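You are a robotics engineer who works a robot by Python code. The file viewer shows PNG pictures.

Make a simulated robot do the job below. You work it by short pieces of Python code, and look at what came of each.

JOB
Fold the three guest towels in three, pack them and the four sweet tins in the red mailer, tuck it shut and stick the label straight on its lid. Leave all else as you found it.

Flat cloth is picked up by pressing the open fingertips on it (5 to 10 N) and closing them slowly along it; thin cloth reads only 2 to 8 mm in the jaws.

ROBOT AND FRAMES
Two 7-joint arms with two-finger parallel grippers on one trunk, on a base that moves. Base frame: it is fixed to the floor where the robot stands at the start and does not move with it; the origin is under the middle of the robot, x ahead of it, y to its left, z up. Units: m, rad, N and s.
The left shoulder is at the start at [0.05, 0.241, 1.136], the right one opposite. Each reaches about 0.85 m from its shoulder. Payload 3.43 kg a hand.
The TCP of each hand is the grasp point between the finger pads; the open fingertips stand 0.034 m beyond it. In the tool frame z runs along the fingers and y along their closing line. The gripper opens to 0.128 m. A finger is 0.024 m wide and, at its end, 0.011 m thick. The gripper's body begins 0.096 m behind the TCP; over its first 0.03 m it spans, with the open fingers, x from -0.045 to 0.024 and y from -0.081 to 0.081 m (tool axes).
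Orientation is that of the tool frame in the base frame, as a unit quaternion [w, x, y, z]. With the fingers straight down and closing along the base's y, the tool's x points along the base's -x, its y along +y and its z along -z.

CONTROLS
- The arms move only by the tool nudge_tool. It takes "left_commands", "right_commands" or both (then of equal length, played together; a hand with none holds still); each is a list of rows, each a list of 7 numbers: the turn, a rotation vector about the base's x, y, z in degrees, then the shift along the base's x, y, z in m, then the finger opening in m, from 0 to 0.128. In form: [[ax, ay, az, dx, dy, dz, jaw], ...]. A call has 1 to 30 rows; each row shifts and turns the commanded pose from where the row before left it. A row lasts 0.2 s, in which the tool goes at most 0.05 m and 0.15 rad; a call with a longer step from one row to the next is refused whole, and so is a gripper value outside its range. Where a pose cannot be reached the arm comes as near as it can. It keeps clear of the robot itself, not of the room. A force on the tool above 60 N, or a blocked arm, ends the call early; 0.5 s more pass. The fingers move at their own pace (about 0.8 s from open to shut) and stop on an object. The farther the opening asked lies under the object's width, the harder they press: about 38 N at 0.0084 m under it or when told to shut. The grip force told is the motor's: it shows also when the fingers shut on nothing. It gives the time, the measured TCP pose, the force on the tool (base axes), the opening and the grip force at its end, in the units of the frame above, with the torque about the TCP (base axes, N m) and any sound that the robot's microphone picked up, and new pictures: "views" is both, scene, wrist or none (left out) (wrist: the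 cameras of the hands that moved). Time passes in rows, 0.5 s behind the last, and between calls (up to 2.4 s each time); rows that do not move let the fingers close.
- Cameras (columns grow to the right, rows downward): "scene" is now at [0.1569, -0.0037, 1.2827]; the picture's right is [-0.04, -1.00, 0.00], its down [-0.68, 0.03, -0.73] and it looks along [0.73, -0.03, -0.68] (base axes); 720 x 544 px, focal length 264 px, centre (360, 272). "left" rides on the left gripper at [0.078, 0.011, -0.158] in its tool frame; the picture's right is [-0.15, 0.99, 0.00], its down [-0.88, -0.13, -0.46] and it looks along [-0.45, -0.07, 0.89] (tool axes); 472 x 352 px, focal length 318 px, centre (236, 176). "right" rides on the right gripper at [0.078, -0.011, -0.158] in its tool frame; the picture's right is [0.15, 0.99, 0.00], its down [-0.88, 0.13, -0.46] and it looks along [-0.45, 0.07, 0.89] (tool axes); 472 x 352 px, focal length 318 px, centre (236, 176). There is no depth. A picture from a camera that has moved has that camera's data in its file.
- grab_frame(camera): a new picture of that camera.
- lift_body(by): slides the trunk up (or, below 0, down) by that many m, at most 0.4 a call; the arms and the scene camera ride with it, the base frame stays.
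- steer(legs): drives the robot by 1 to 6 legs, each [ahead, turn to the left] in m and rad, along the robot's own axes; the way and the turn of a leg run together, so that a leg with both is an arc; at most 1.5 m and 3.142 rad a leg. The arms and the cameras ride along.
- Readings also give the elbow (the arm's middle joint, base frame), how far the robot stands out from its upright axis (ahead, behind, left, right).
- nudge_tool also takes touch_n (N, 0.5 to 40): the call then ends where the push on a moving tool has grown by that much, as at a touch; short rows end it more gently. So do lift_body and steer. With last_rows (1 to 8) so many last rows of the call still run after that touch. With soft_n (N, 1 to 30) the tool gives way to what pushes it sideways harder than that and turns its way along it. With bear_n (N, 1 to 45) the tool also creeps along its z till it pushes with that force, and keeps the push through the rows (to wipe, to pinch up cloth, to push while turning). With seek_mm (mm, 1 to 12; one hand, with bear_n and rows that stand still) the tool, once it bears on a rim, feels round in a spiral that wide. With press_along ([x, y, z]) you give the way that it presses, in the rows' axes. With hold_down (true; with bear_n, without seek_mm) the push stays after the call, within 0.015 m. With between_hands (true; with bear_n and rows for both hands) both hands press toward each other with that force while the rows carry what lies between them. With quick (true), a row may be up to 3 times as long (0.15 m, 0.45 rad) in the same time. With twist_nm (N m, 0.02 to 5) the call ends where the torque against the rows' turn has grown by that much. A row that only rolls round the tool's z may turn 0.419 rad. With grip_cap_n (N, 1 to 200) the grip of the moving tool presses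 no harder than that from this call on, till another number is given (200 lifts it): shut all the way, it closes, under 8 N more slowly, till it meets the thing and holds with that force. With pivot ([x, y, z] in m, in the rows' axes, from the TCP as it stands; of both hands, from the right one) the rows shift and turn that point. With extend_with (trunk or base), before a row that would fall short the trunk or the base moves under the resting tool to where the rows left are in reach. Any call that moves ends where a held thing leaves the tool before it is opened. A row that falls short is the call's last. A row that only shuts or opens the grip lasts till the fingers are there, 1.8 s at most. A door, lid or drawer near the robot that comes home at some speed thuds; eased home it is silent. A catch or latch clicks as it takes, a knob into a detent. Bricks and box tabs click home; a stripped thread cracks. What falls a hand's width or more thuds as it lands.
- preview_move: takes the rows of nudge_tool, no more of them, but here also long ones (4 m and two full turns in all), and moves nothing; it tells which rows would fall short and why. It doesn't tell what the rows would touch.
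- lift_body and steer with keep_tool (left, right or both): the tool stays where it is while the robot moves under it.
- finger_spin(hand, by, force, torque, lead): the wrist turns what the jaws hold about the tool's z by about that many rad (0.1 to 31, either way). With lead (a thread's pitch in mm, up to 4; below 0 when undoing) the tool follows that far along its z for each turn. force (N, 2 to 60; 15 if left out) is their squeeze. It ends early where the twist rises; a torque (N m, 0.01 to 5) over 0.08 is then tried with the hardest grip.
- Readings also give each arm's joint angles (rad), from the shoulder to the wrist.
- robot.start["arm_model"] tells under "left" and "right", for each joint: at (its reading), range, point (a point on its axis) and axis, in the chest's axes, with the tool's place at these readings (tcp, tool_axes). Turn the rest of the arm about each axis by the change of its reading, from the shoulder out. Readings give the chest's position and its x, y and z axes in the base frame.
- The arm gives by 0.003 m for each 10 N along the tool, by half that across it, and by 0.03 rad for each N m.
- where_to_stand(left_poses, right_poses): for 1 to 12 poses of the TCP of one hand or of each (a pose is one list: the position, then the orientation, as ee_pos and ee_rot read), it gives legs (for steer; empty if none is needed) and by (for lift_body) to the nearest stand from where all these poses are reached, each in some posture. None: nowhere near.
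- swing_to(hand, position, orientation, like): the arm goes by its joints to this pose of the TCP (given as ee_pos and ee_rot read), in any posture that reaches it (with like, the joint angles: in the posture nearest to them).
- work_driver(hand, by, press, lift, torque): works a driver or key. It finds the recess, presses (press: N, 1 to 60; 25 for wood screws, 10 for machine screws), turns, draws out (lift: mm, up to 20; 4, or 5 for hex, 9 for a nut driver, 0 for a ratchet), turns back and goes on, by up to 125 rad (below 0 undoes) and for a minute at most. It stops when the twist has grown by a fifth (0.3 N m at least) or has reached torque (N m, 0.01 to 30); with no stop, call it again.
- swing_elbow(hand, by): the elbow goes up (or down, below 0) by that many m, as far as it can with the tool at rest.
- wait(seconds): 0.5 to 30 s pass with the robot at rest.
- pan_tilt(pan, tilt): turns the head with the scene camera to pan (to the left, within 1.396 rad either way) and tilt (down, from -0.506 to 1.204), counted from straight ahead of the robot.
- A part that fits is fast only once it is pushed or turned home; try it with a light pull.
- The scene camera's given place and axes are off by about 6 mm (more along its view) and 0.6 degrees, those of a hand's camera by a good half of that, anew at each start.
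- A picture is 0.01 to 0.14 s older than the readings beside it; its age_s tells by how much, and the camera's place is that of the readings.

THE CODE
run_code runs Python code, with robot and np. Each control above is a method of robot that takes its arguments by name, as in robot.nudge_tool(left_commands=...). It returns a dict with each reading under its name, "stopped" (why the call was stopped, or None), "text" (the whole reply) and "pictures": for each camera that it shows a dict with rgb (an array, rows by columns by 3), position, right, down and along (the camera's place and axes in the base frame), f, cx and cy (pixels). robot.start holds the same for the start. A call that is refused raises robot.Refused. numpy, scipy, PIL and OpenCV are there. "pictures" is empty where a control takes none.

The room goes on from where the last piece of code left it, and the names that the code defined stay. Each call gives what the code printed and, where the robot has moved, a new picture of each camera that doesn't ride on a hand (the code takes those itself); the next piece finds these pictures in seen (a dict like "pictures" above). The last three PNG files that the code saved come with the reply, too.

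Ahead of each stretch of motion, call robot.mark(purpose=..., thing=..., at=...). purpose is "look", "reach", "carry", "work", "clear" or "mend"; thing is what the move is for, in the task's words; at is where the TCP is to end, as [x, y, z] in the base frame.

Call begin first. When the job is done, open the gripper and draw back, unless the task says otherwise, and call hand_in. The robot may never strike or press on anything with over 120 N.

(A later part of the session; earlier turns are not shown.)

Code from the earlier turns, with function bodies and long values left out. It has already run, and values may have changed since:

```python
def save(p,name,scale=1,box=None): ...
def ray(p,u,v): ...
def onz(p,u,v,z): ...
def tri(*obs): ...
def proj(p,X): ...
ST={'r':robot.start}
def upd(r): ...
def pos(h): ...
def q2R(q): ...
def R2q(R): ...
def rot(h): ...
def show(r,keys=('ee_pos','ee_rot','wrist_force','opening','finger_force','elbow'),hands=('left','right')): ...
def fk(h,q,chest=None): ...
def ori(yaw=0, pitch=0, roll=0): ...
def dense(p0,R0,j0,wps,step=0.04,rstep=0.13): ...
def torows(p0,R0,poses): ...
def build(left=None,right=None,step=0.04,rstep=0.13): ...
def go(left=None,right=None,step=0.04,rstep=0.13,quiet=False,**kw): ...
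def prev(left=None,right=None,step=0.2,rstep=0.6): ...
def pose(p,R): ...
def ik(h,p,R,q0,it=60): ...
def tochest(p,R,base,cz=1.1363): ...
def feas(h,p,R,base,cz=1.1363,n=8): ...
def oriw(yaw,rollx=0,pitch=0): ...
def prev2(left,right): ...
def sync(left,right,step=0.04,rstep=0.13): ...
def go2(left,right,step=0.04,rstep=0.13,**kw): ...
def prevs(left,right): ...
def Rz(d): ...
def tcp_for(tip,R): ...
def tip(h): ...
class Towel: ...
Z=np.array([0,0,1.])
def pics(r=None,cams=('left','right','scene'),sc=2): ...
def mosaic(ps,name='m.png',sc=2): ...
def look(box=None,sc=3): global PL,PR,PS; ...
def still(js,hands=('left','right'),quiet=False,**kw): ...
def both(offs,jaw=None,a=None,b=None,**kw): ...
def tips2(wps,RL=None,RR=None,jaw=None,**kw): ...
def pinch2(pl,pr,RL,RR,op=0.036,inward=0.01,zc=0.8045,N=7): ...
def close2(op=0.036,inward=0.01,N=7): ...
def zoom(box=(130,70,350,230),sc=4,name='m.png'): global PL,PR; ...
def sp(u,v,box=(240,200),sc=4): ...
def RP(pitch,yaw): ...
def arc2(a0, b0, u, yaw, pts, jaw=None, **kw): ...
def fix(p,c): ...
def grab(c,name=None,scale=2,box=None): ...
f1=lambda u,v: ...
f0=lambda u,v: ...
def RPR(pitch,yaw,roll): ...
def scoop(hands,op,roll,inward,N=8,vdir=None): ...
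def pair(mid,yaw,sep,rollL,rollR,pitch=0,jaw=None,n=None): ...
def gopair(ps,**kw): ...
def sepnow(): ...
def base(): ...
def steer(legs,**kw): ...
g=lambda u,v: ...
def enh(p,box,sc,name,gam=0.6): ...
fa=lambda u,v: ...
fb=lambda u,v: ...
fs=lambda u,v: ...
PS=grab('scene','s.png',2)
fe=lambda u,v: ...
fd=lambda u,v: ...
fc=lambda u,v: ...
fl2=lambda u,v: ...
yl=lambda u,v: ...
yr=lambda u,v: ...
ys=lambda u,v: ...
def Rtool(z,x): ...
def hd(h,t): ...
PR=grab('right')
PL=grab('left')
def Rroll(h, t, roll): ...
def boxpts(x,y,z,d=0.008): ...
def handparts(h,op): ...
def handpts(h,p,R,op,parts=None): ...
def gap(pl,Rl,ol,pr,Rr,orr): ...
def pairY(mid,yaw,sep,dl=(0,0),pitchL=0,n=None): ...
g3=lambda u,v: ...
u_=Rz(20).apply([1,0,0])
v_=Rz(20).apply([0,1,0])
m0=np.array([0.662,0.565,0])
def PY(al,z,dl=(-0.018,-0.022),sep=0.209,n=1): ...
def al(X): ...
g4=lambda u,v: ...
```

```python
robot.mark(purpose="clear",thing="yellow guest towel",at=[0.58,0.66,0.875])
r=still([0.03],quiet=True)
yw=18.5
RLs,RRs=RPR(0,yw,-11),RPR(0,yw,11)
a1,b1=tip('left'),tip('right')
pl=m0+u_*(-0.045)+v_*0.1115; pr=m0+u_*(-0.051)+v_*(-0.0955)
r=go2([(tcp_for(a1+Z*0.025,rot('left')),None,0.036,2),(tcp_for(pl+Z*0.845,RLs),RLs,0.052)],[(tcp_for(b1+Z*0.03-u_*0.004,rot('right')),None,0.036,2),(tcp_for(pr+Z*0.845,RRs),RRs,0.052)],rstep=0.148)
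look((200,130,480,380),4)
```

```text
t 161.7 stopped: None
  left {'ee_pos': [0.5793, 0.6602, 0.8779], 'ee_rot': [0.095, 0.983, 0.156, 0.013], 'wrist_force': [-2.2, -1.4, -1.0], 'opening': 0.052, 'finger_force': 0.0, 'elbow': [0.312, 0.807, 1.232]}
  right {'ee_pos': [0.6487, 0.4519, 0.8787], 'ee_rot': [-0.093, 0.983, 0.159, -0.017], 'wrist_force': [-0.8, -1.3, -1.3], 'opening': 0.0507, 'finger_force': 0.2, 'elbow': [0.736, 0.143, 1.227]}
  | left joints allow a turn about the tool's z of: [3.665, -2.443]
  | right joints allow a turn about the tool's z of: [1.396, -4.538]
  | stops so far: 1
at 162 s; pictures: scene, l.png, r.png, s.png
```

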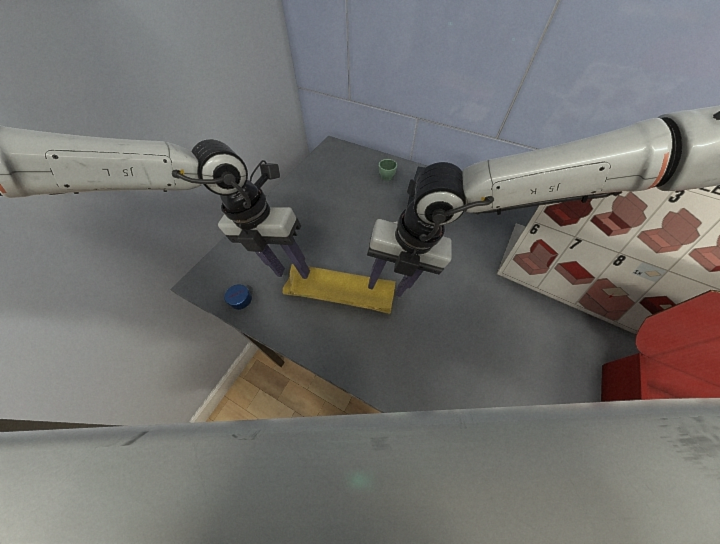

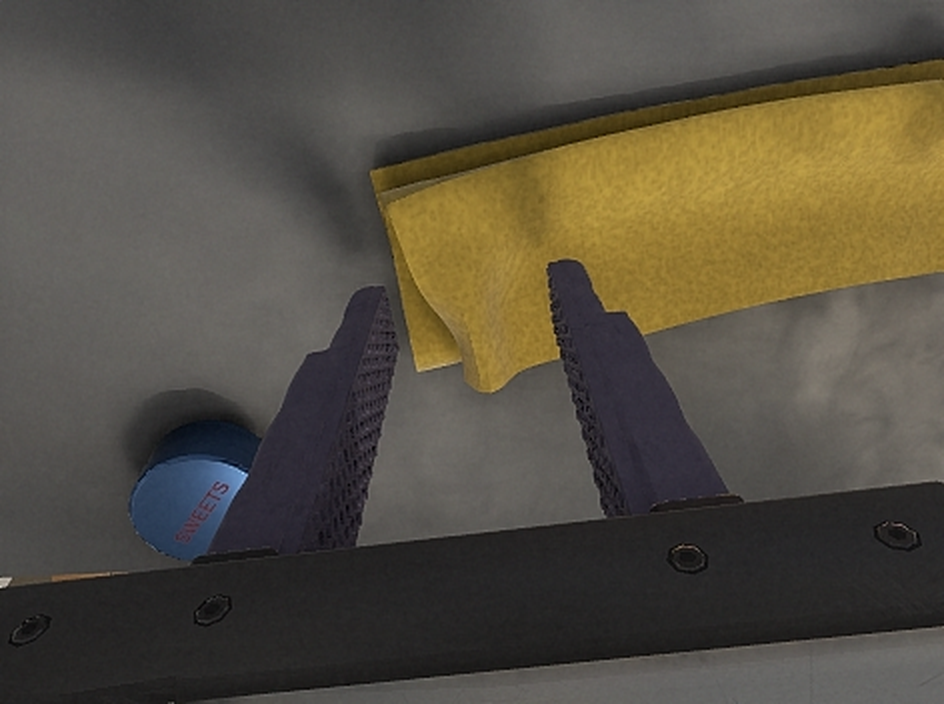

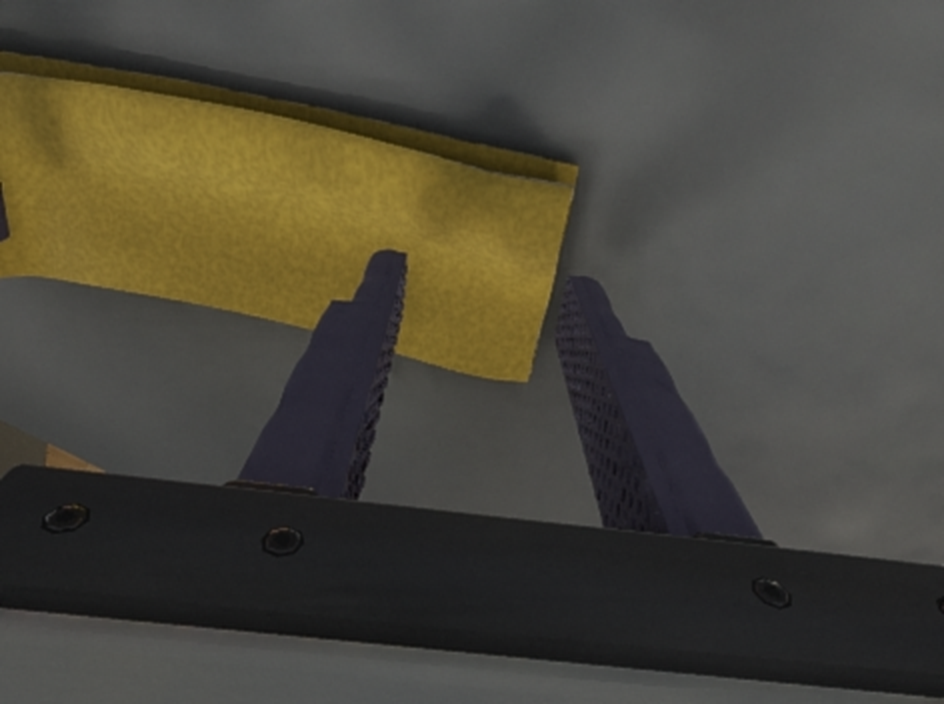

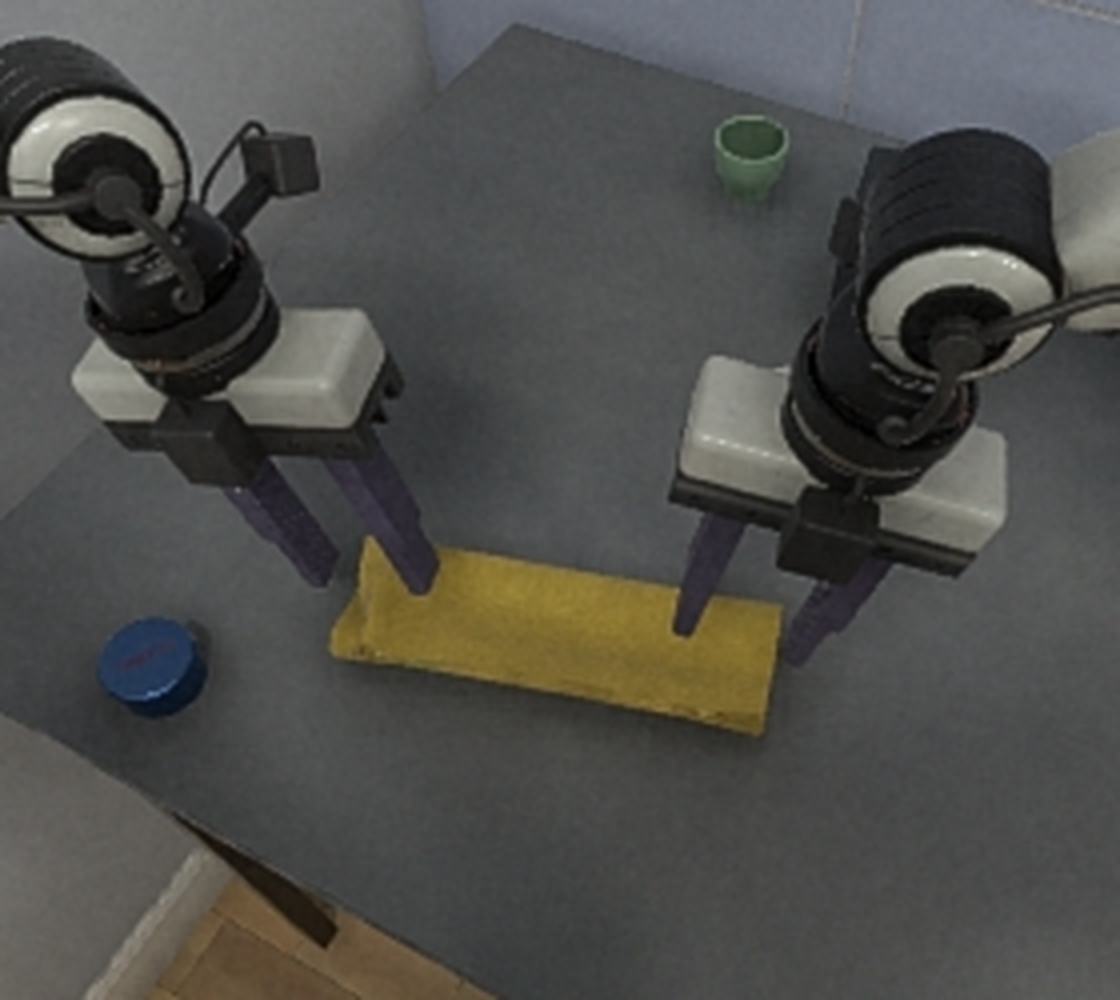

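```python
eL=[al(onz(PL,*q,0.807)) for q in [(185,85.5),(197,140),(208,186)]];eR=[al(onz(PR,*q,0.809)) for q in [(289,83),(277,140),(264,190)]];print(eL,eR)
vL=max(e[1] for e in eL);vR=min(e[1] for e in eR)
pl=m0+u_*(-0.047)+v_*(eL[1][1]+0.004-0.0255); pr=m0+u_*(-0.053)+v_*(eR[1][1]-0.004+0.0255)
robot.mark(purpose="reach",thing="folded yellow guest towel",at=[0.585,0.645,0.84])
r=go2([(tcp_for(pl+Z*0.828,RLs),RLs,0.052,1)],[(tcp_for(pr+Z*0.828,RRs),RRs,0.052,1)],quiet=True)
r=pinch2(pl,pr,RLs,RRs,op=0.052,zc=0.808,N=7)
zoom(box=(110,40,370,240),sc=3,name='a.png')
```

```text
[(-0.0053, 0.1325), (-0.0459, 0.1338), (-0.0862, 0.1344)] [(-0.0125, -0.1177), (-0.0549, -0.1167), (-0.0991, -0.1138)]
contact [-1.7, 1.0, 2.4] [-0.8, -1.1, 1.1] [0.5798 0.6546 0.809 ] [0.6449 0.4573 0.8078]
bear [-2.4, 0.1, 5.9] [0.4, -4.0, 7.0] [0.5799 0.6545 0.8075] [0.645  0.4574 0.8069]
at 164 s; pictures: scene, a.png
```

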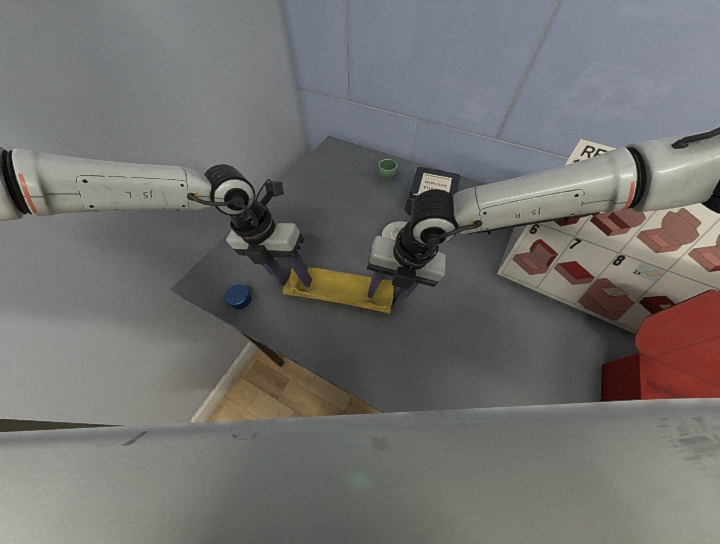

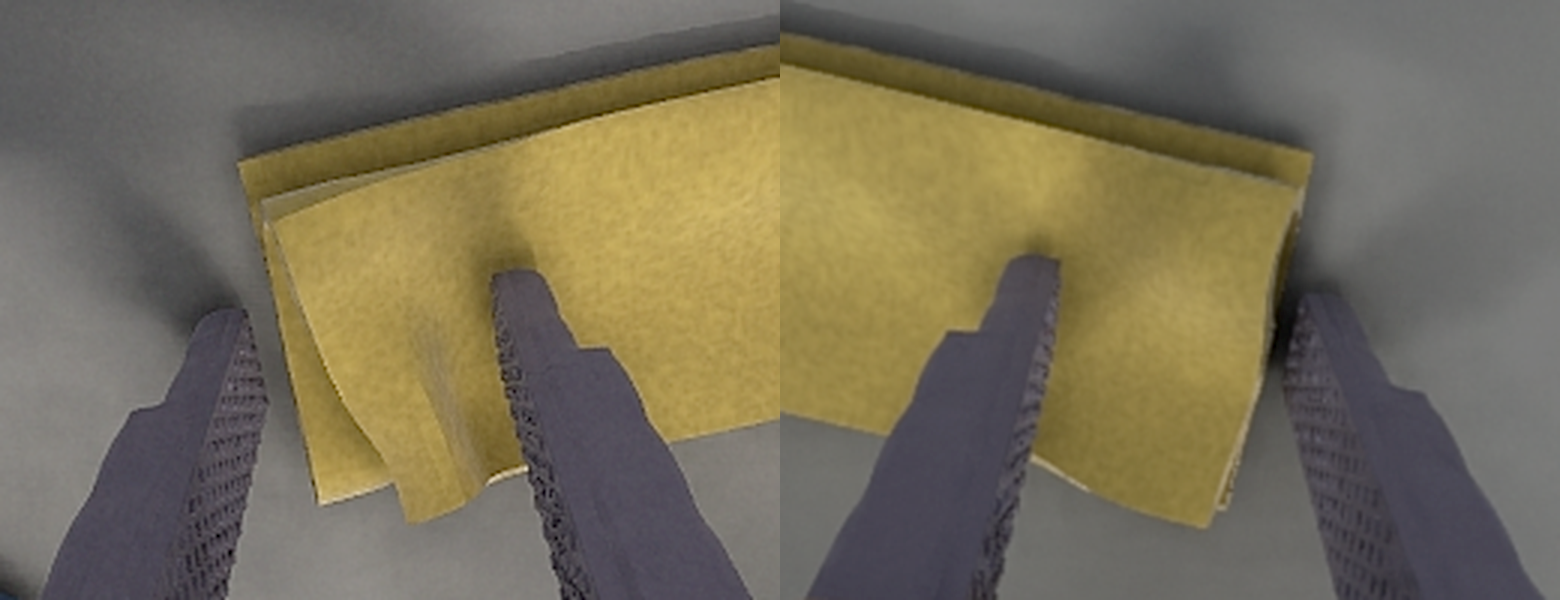

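```python
r=scoop(('left','right'),0.052,11,0.018)
a0,b0=tip('left'),tip('right'); print(a0,b0)
robot.mark(purpose="carry",thing="folded yellow guest towel",at=[0.59,0.63,0.885])
r=tips2([(a0+Z*0.014,b0+Z*0.014,1),(a0+[0,-0.008,0.042],b0+[0,-0.006,0.042],1)],RLs,RRs)
zoom(box=(110,40,370,240),sc=3,name='b.png')
PS=grab('scene','s.png',4,(220,170,480,390))
```

```text
t 167.1 stopped: None
  left {'ee_pos': [0.5846, 0.6437, 0.8454], 'wrist_force': [-0.8, 0.1, 9.9], 'opening': 0.0111, 'finger_force': 34.3}
  right {'ee_pos': [0.6405, 0.4695, 0.8422], 'wrist_force': [0.1, -1.9, 8.7], 'opening': 0.0085, 'finger_force': 37.7}
  | left joints allow a turn about the tool's z of: [3.665, -2.269]
  | right joints allow a turn about the tool's z of: [1.396, -4.538]
  | stops so far: 1
[0.5868 0.6375 0.812 ] [0.6386 0.476  0.8089]
t 167.9 stopped: None
  left {'ee_pos': [0.5827, 0.6356, 0.8807], 'ee_rot': [0.098, 0.982, 0.162, 0.014], 'wrist_force': [-0.4, -2.6, -2.9], 'opening': 0.0104, 'finger_force': 31.2, 'elbow': [0.321, 0.802, 1.231]}
  right {'ee_pos': [0.6415, 0.4637, 0.8794], 'ee_rot': [-0.095, 0.983, 0.159, -0.015], 'wrist_force': [0.2, 1.9, -0.7], 'opening': 0.0071, 'finger_force': 32.8, 'elbow': [0.735, 0.153, 1.2221]}
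  | left joints allow a turn about the tool's z of: [3.665, -2.443]
  | right joints allow a turn about the tool's z of: [1.396, -4.538]
  | stops so far: 1
at 168 s; pictures: scene, b.png, s.png
```

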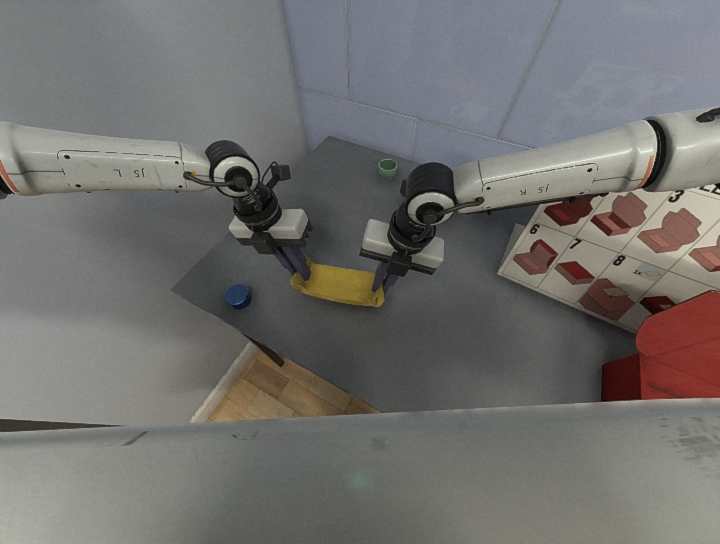

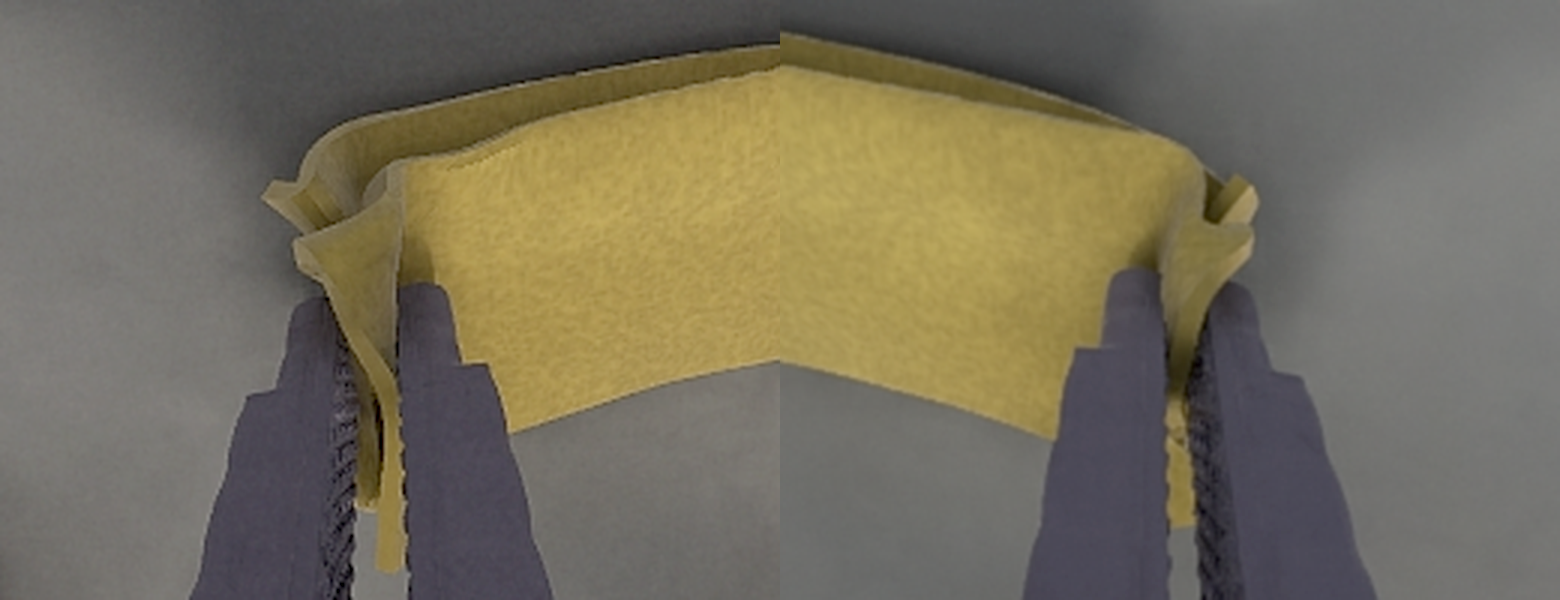

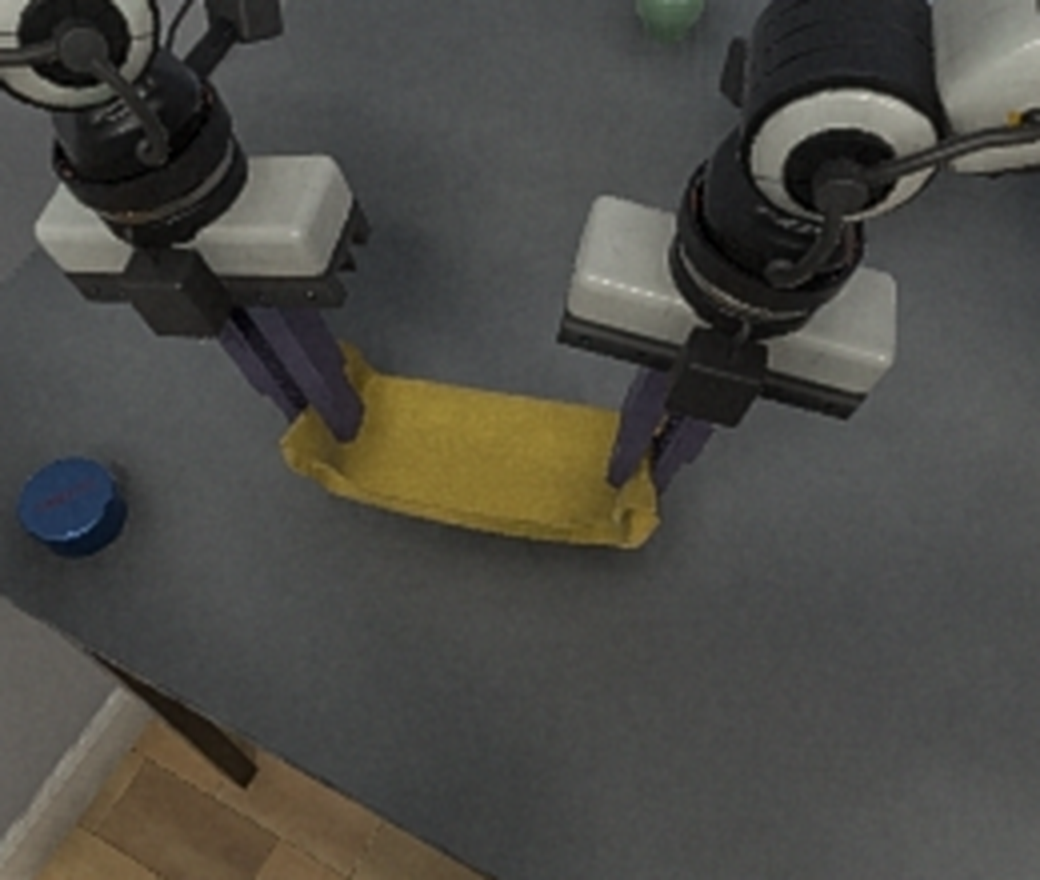

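```python
look()
print(pos('left'),pos('right'),sepnow())
```

```text
[0.5827 0.6356 0.8807] [0.6415 0.4637 0.8794] 0.16848194895867855
at 168 s; pictures: l.png, r.png
```

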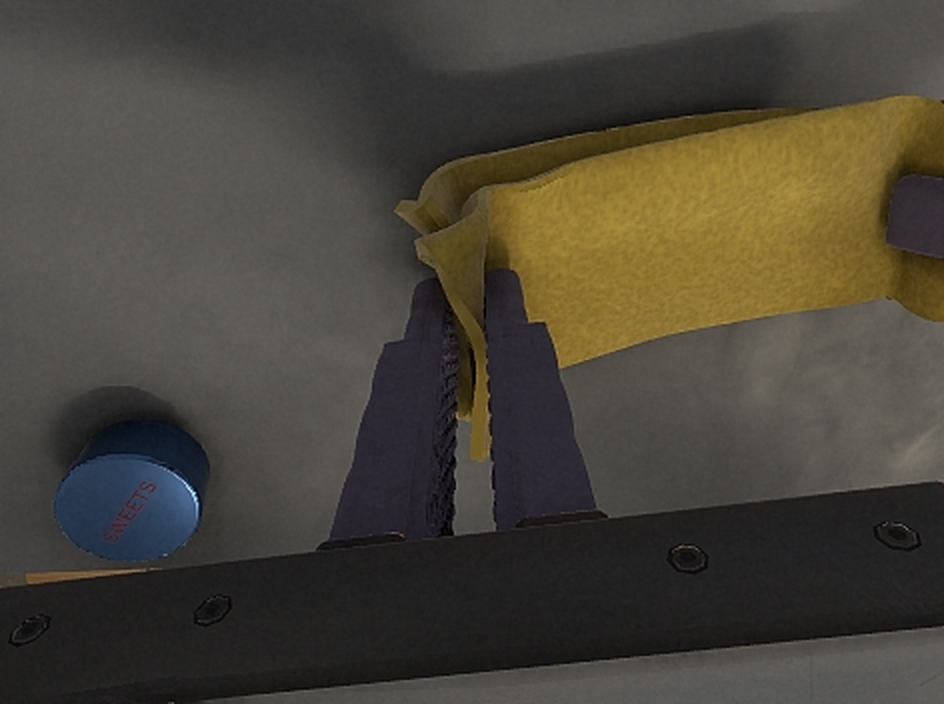

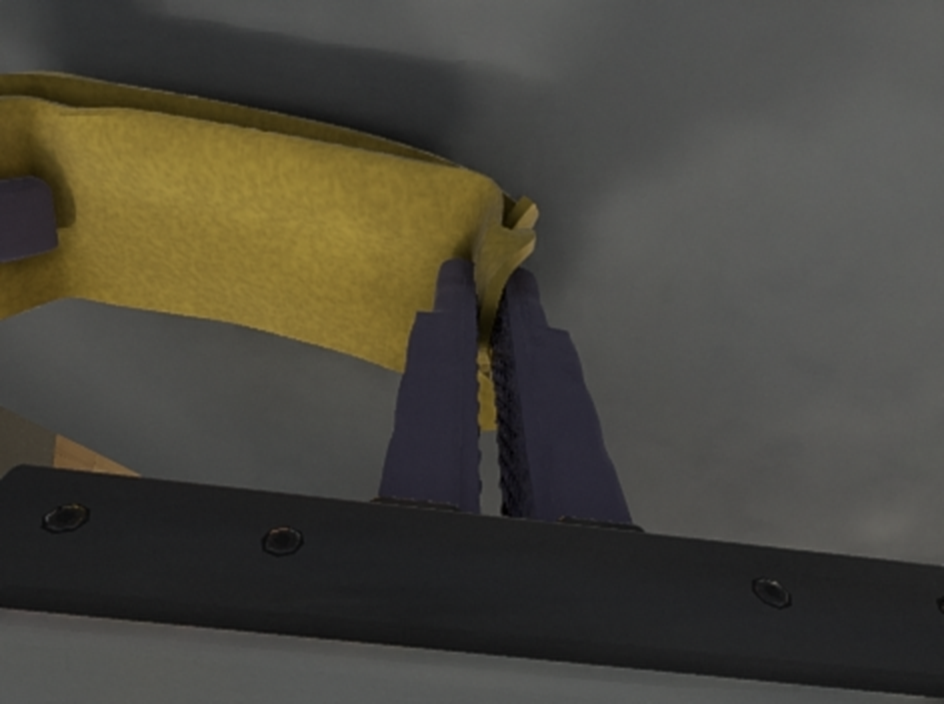

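```python
save(PS,'s.png',2)
print(tip('left'),tip('right'),ST['base'])
```

```text
[0.5847 0.6292 0.8474] [0.6395 0.4699 0.846 ] [0.2559, 0.301, 0.557]
at 168 s; pictures: s.png
```

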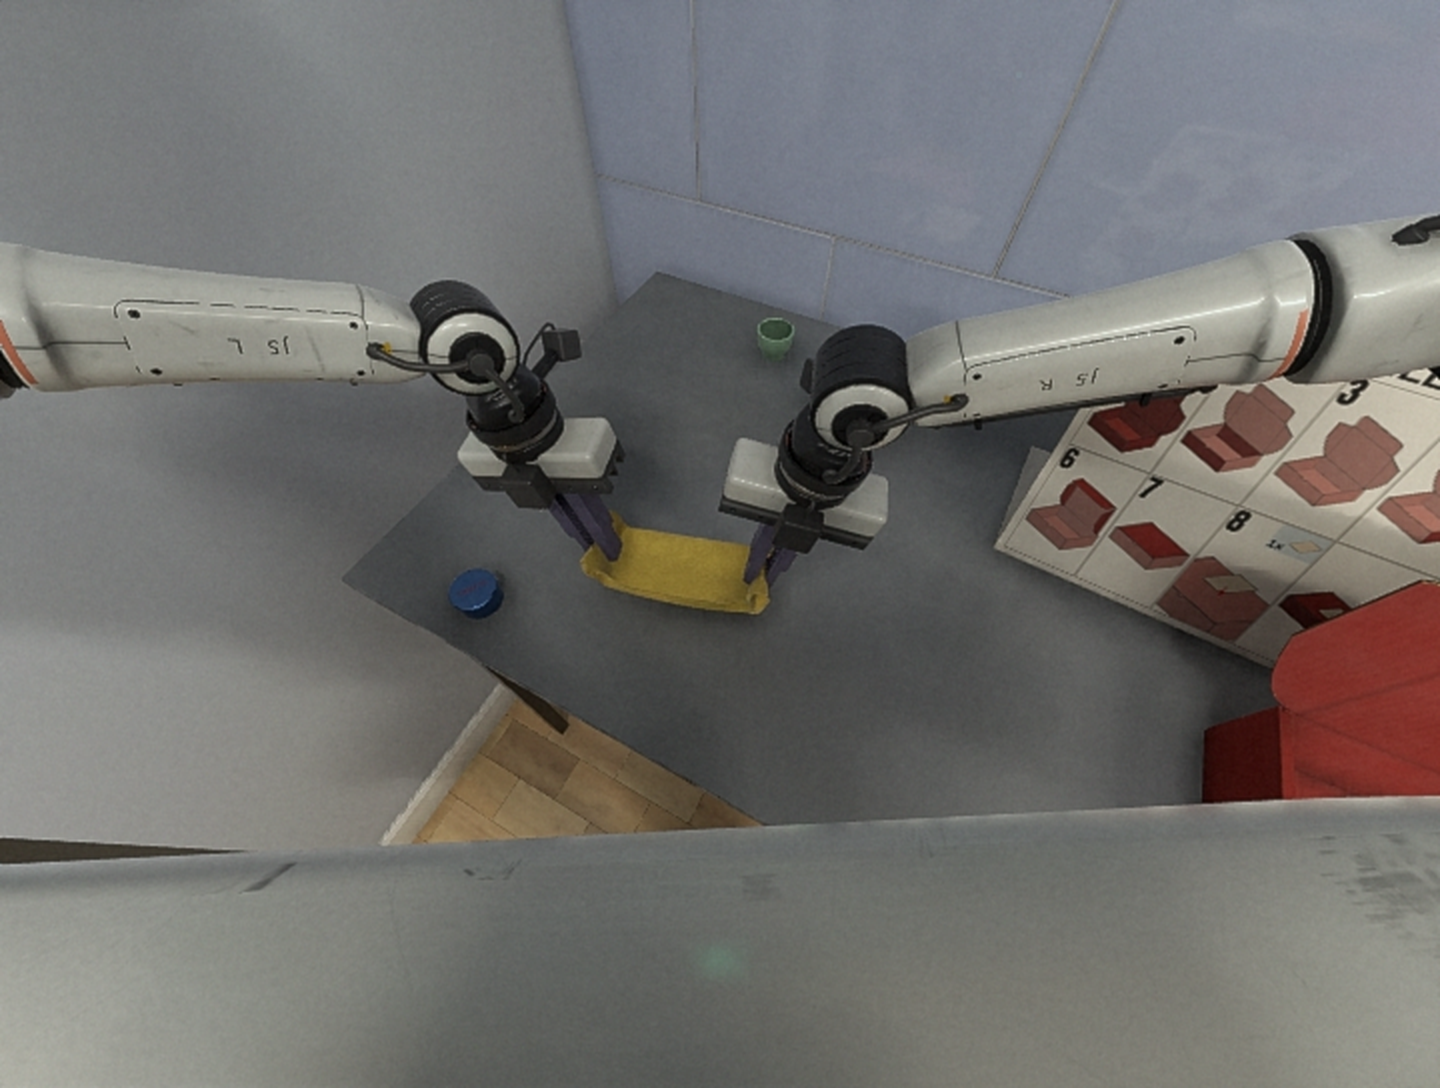

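```python
SEP=sepnow()-0.004
print(ST['r']['right_elbow'],ST['r']['left_elbow'])
ps=[pair([0.605,0.53,0.895],18,SEP,-9,9),pair([0.565,0.44,0.95],16,SEP,-5,5)]
print([round(gap(p[0][0],p[0][1],0.01,p[1][0],p[1][1],0.01),3) for p in ps])
robot.mark(purpose='carry',thing='folded yellow guest towel',at=[0.582,-0.149,0.885])
gopair(ps,step=0.03)
look((0,0,720,544),2)
```

```text
[0.735, 0.153, 1.2221] [0.321, 0.802, 1.231]
[0.067, 0.048]
t 170.0 stopped: None
  left {'ee_pos': [0.5413, 0.523, 0.9844], 'ee_rot': [0.042, 0.989, 0.142, 0.007], 'wrist_force': [0.3, -2.8, -1.1], 'opening': 0.0104, 'finger_force': 31.6, 'elbow': [0.354, 0.764, 1.31]}
  right {'ee_pos': [0.5885, 0.3575, 0.9839], 'ee_rot': [-0.042, 0.989, 0.143, -0.008], 'wrist_force': [-0.4, 1.8, -1.0], 'opening': 0.0071, 'finger_force': 33.1, 'elbow': [0.725, 0.076, 1.288]}
  | left joints allow a turn about the tool's z of: [4.189, -2.443]
  | right joints allow a turn about the tool's z of: [1.222, -4.712]
  | stops so far: 1
at 170 s; pictures: scene, l.png, r.png, s.png
```

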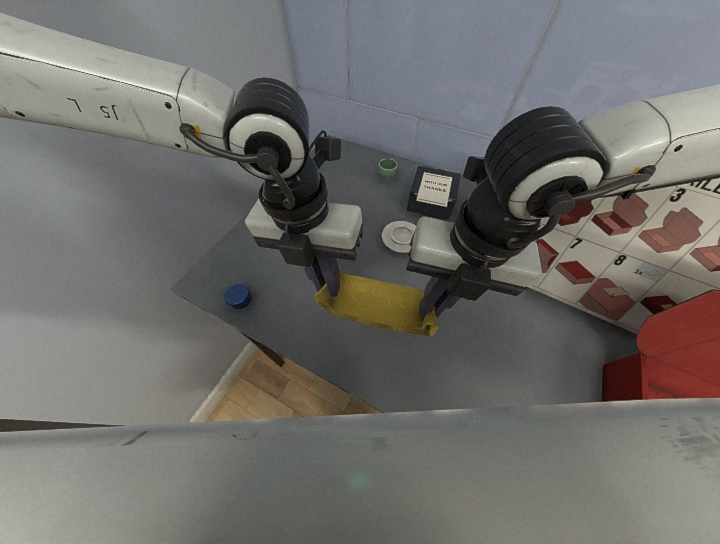

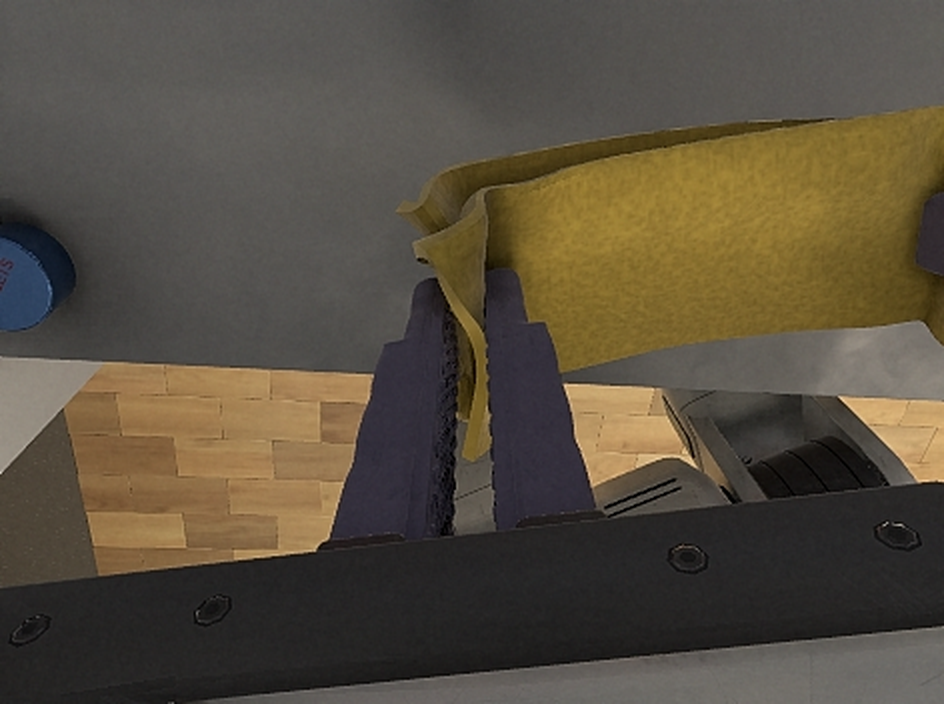

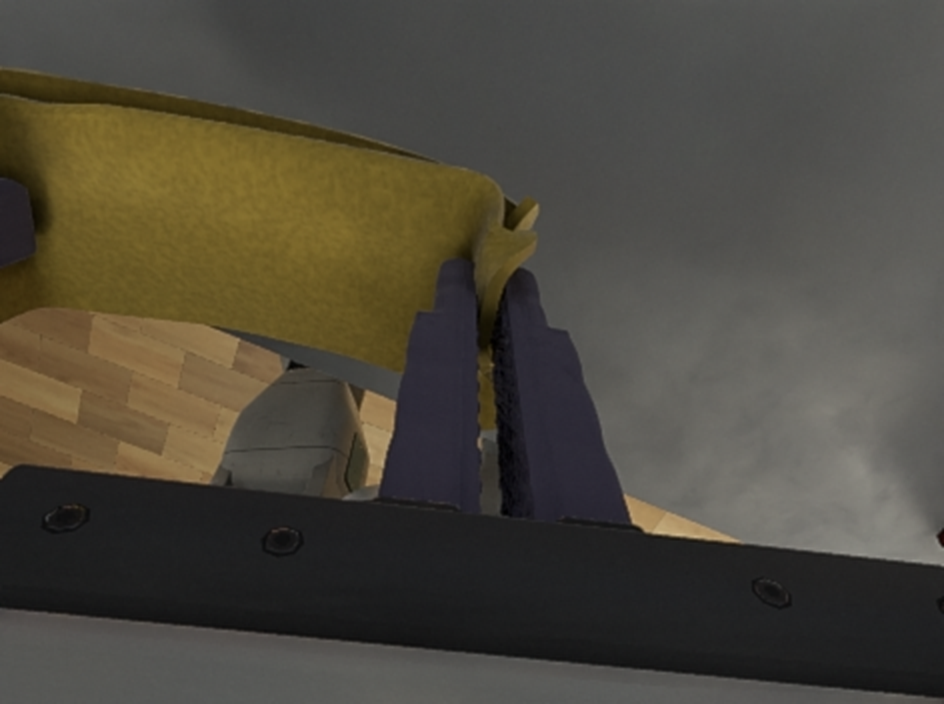

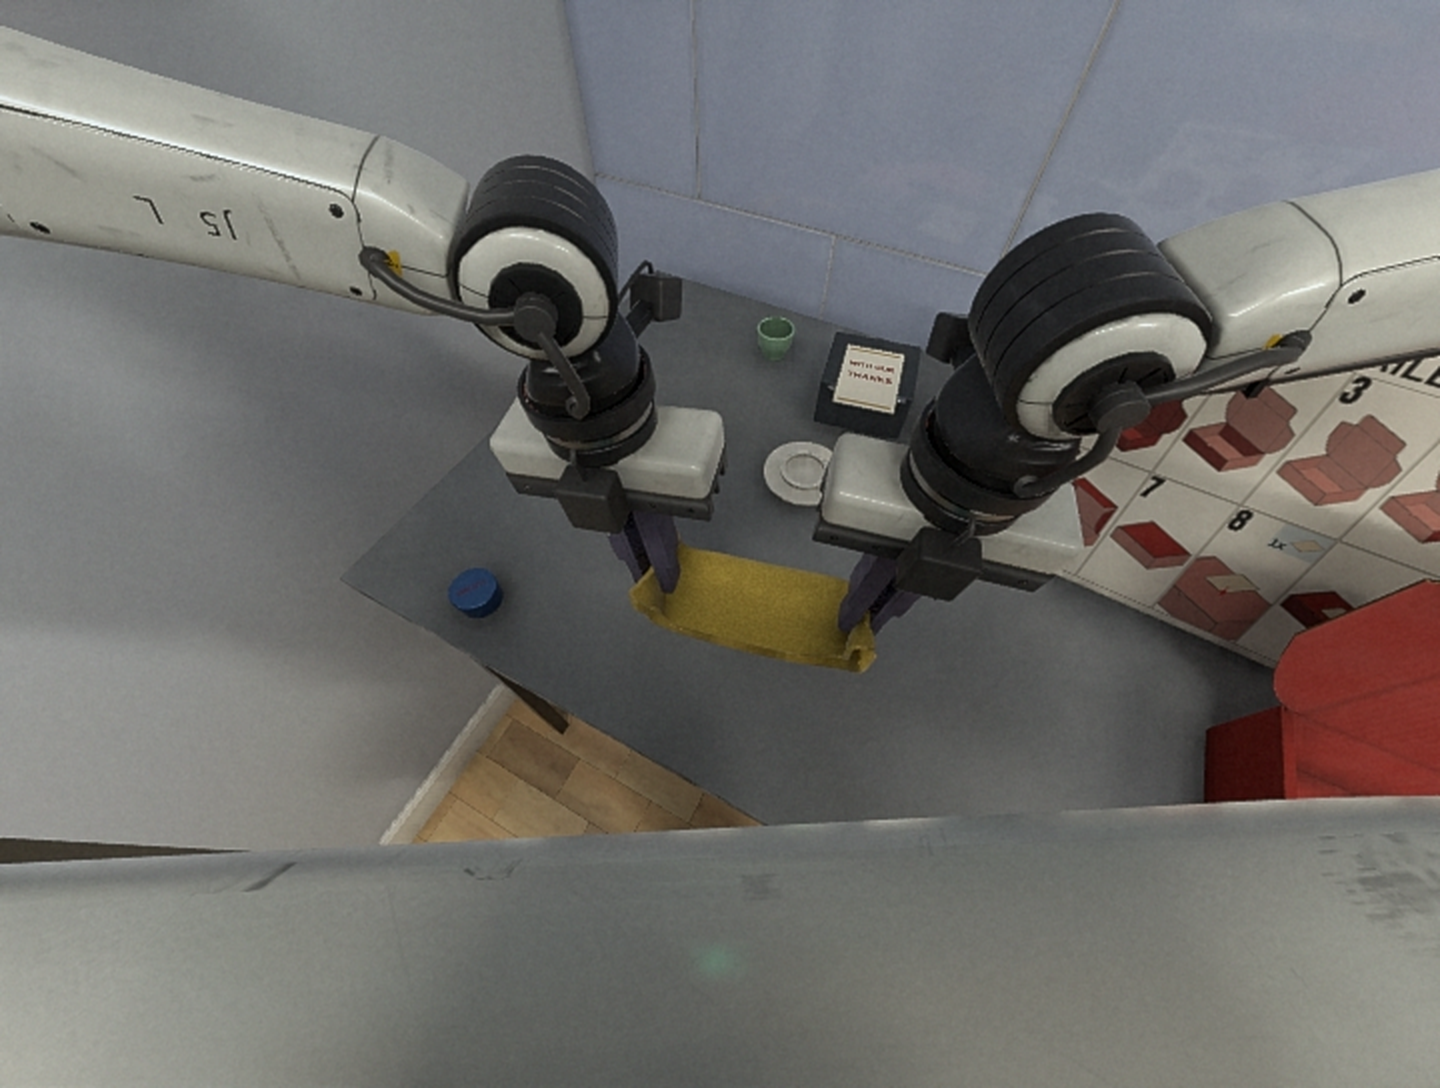

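```python
steer([[-0.03,0],[0,-1.10]])
print(tip('left'),tip('right'))
look((0,0,720,544),2)
```

```text
t 173.7 stopped: None
  left {'ee_pos': [0.5618, 0.1346, 0.9848], 'ee_rot': [0.039, 0.92, -0.39, -0.016], 'wrist_force': [-3.5, -0.8, -1.9], 'opening': 0.0099, 'finger_force': 29.8, 'elbow': [0.687, 0.413, 1.31]}
  right {'ee_pos': [0.4364, 0.0168, 0.9838], 'ee_rot': [-0.042, 0.92, -0.39, 0.016], 'wrist_force': [1.4, 1.2, -1.7], 'opening': 0.0071, 'finger_force': 32.4, 'elbow': [0.25, -0.236, 1.288]}
  | stops so far: 1
[0.2322, 0.2789, -0.532]
[0.5598 0.1326 0.9509] [0.4385 0.019  0.9499]
at 174 s; pictures: scene, l.png, r.png, s.png
```

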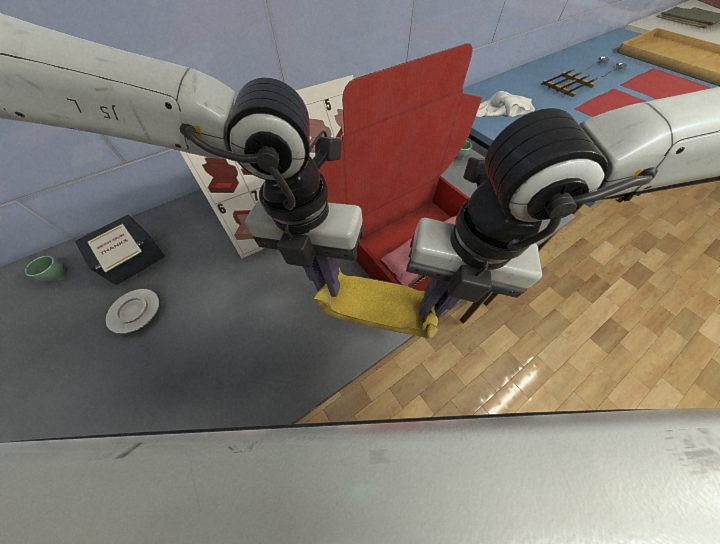

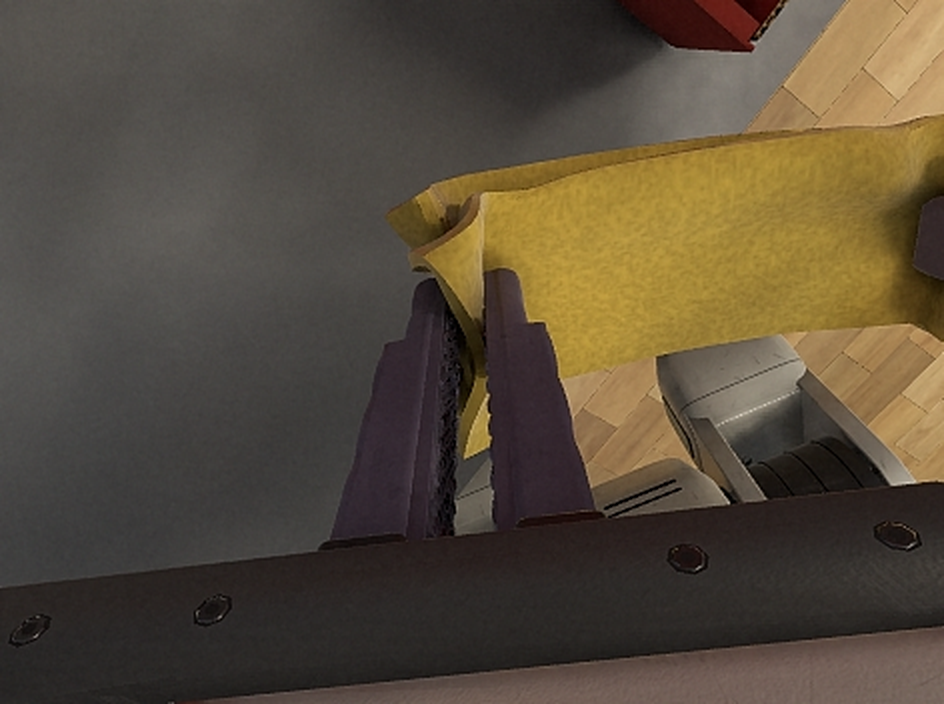

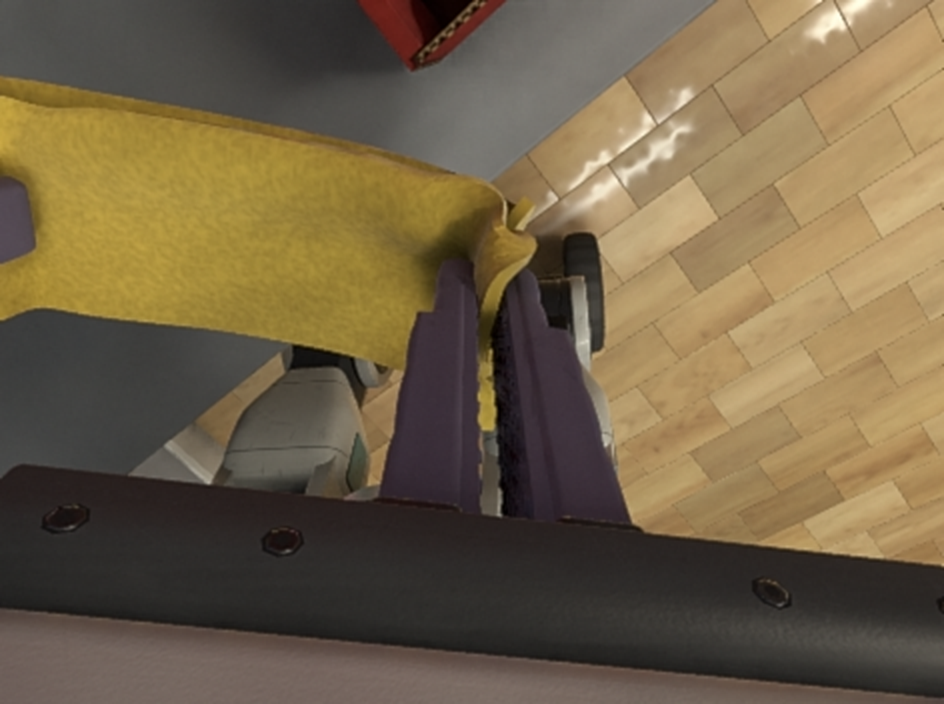

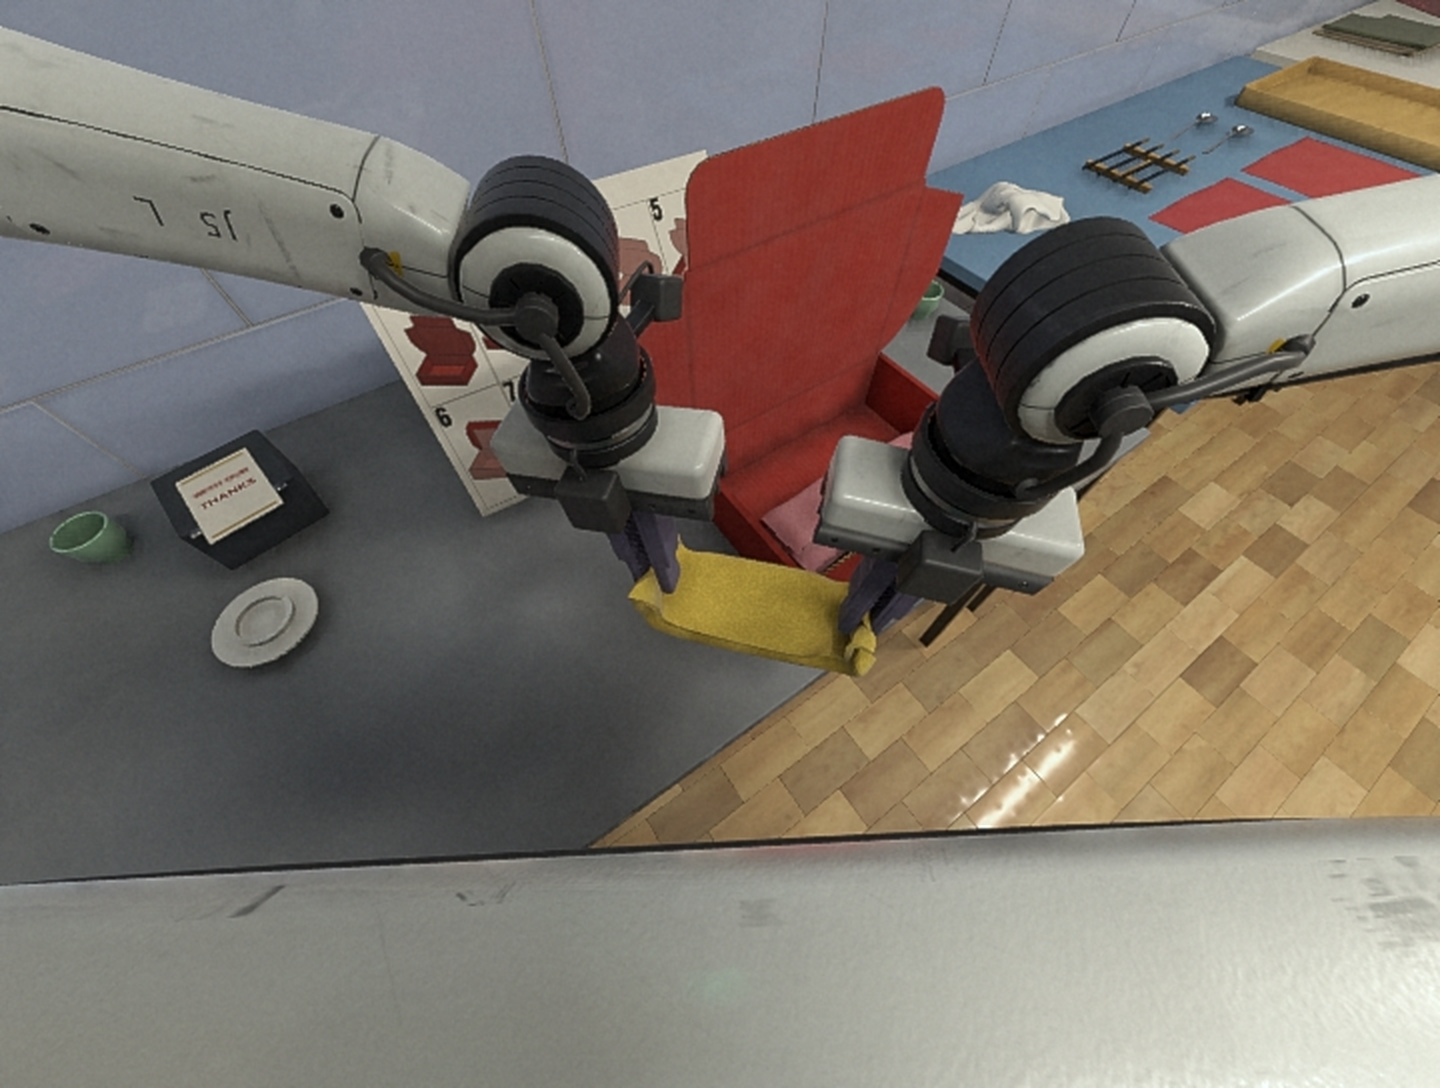

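```python
ps=[pair([0.545,-0.02,0.95],-22,SEP,-5,5),pair([0.574,-0.125,0.945],-4,SEP,-5,5),pair([0.582,-0.149,0.92],0.7,SEP,-4,4)]
prevs([p[0] for p in ps],[p[1] for p in ps])
```

```text
every row is in reach
at 174 s; pictures: scene
```

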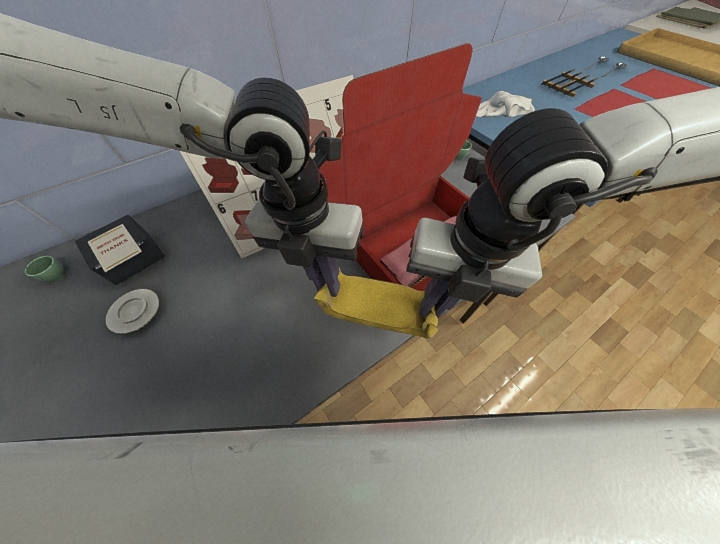

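```python
gopair(ps,step=0.03,rstep=0.1)
print(tip('left'),tip('right'))
look((240,100,560,340),4)
```

```text
t 176.6 stopped: None
  left {'ee_pos': [0.5798, -0.0647, 0.9536], 'ee_rot': [0.038, 0.999, 0.003, 0.001], 'wrist_force': [-0.2, -0.1, -0.1], 'opening': 0.0099, 'finger_force': 29.4, 'elbow': [0.608, 0.243, 1.261]}
  right {'ee_pos': [0.582, -0.2334, 0.9538], 'ee_rot': [-0.033, 0.999, 0.004, 0.0], 'wrist_force': [-1.4, 0.7, 0.2], 'opening': 0.007, 'finger_force': 32.5, 'elbow': [0.286, -0.229, 1.237]}
  | left joints allow a turn about the tool's z of: [4.712, -1.222]
  | right joints allow a turn about the tool's z of: [3.142, -2.967]
  | stops so far: 1
[ 0.5799 -0.0673  0.9197] [ 0.582  -0.2312  0.9199]
at 177 s; pictures: scene, l.png, r.png, s.png
```

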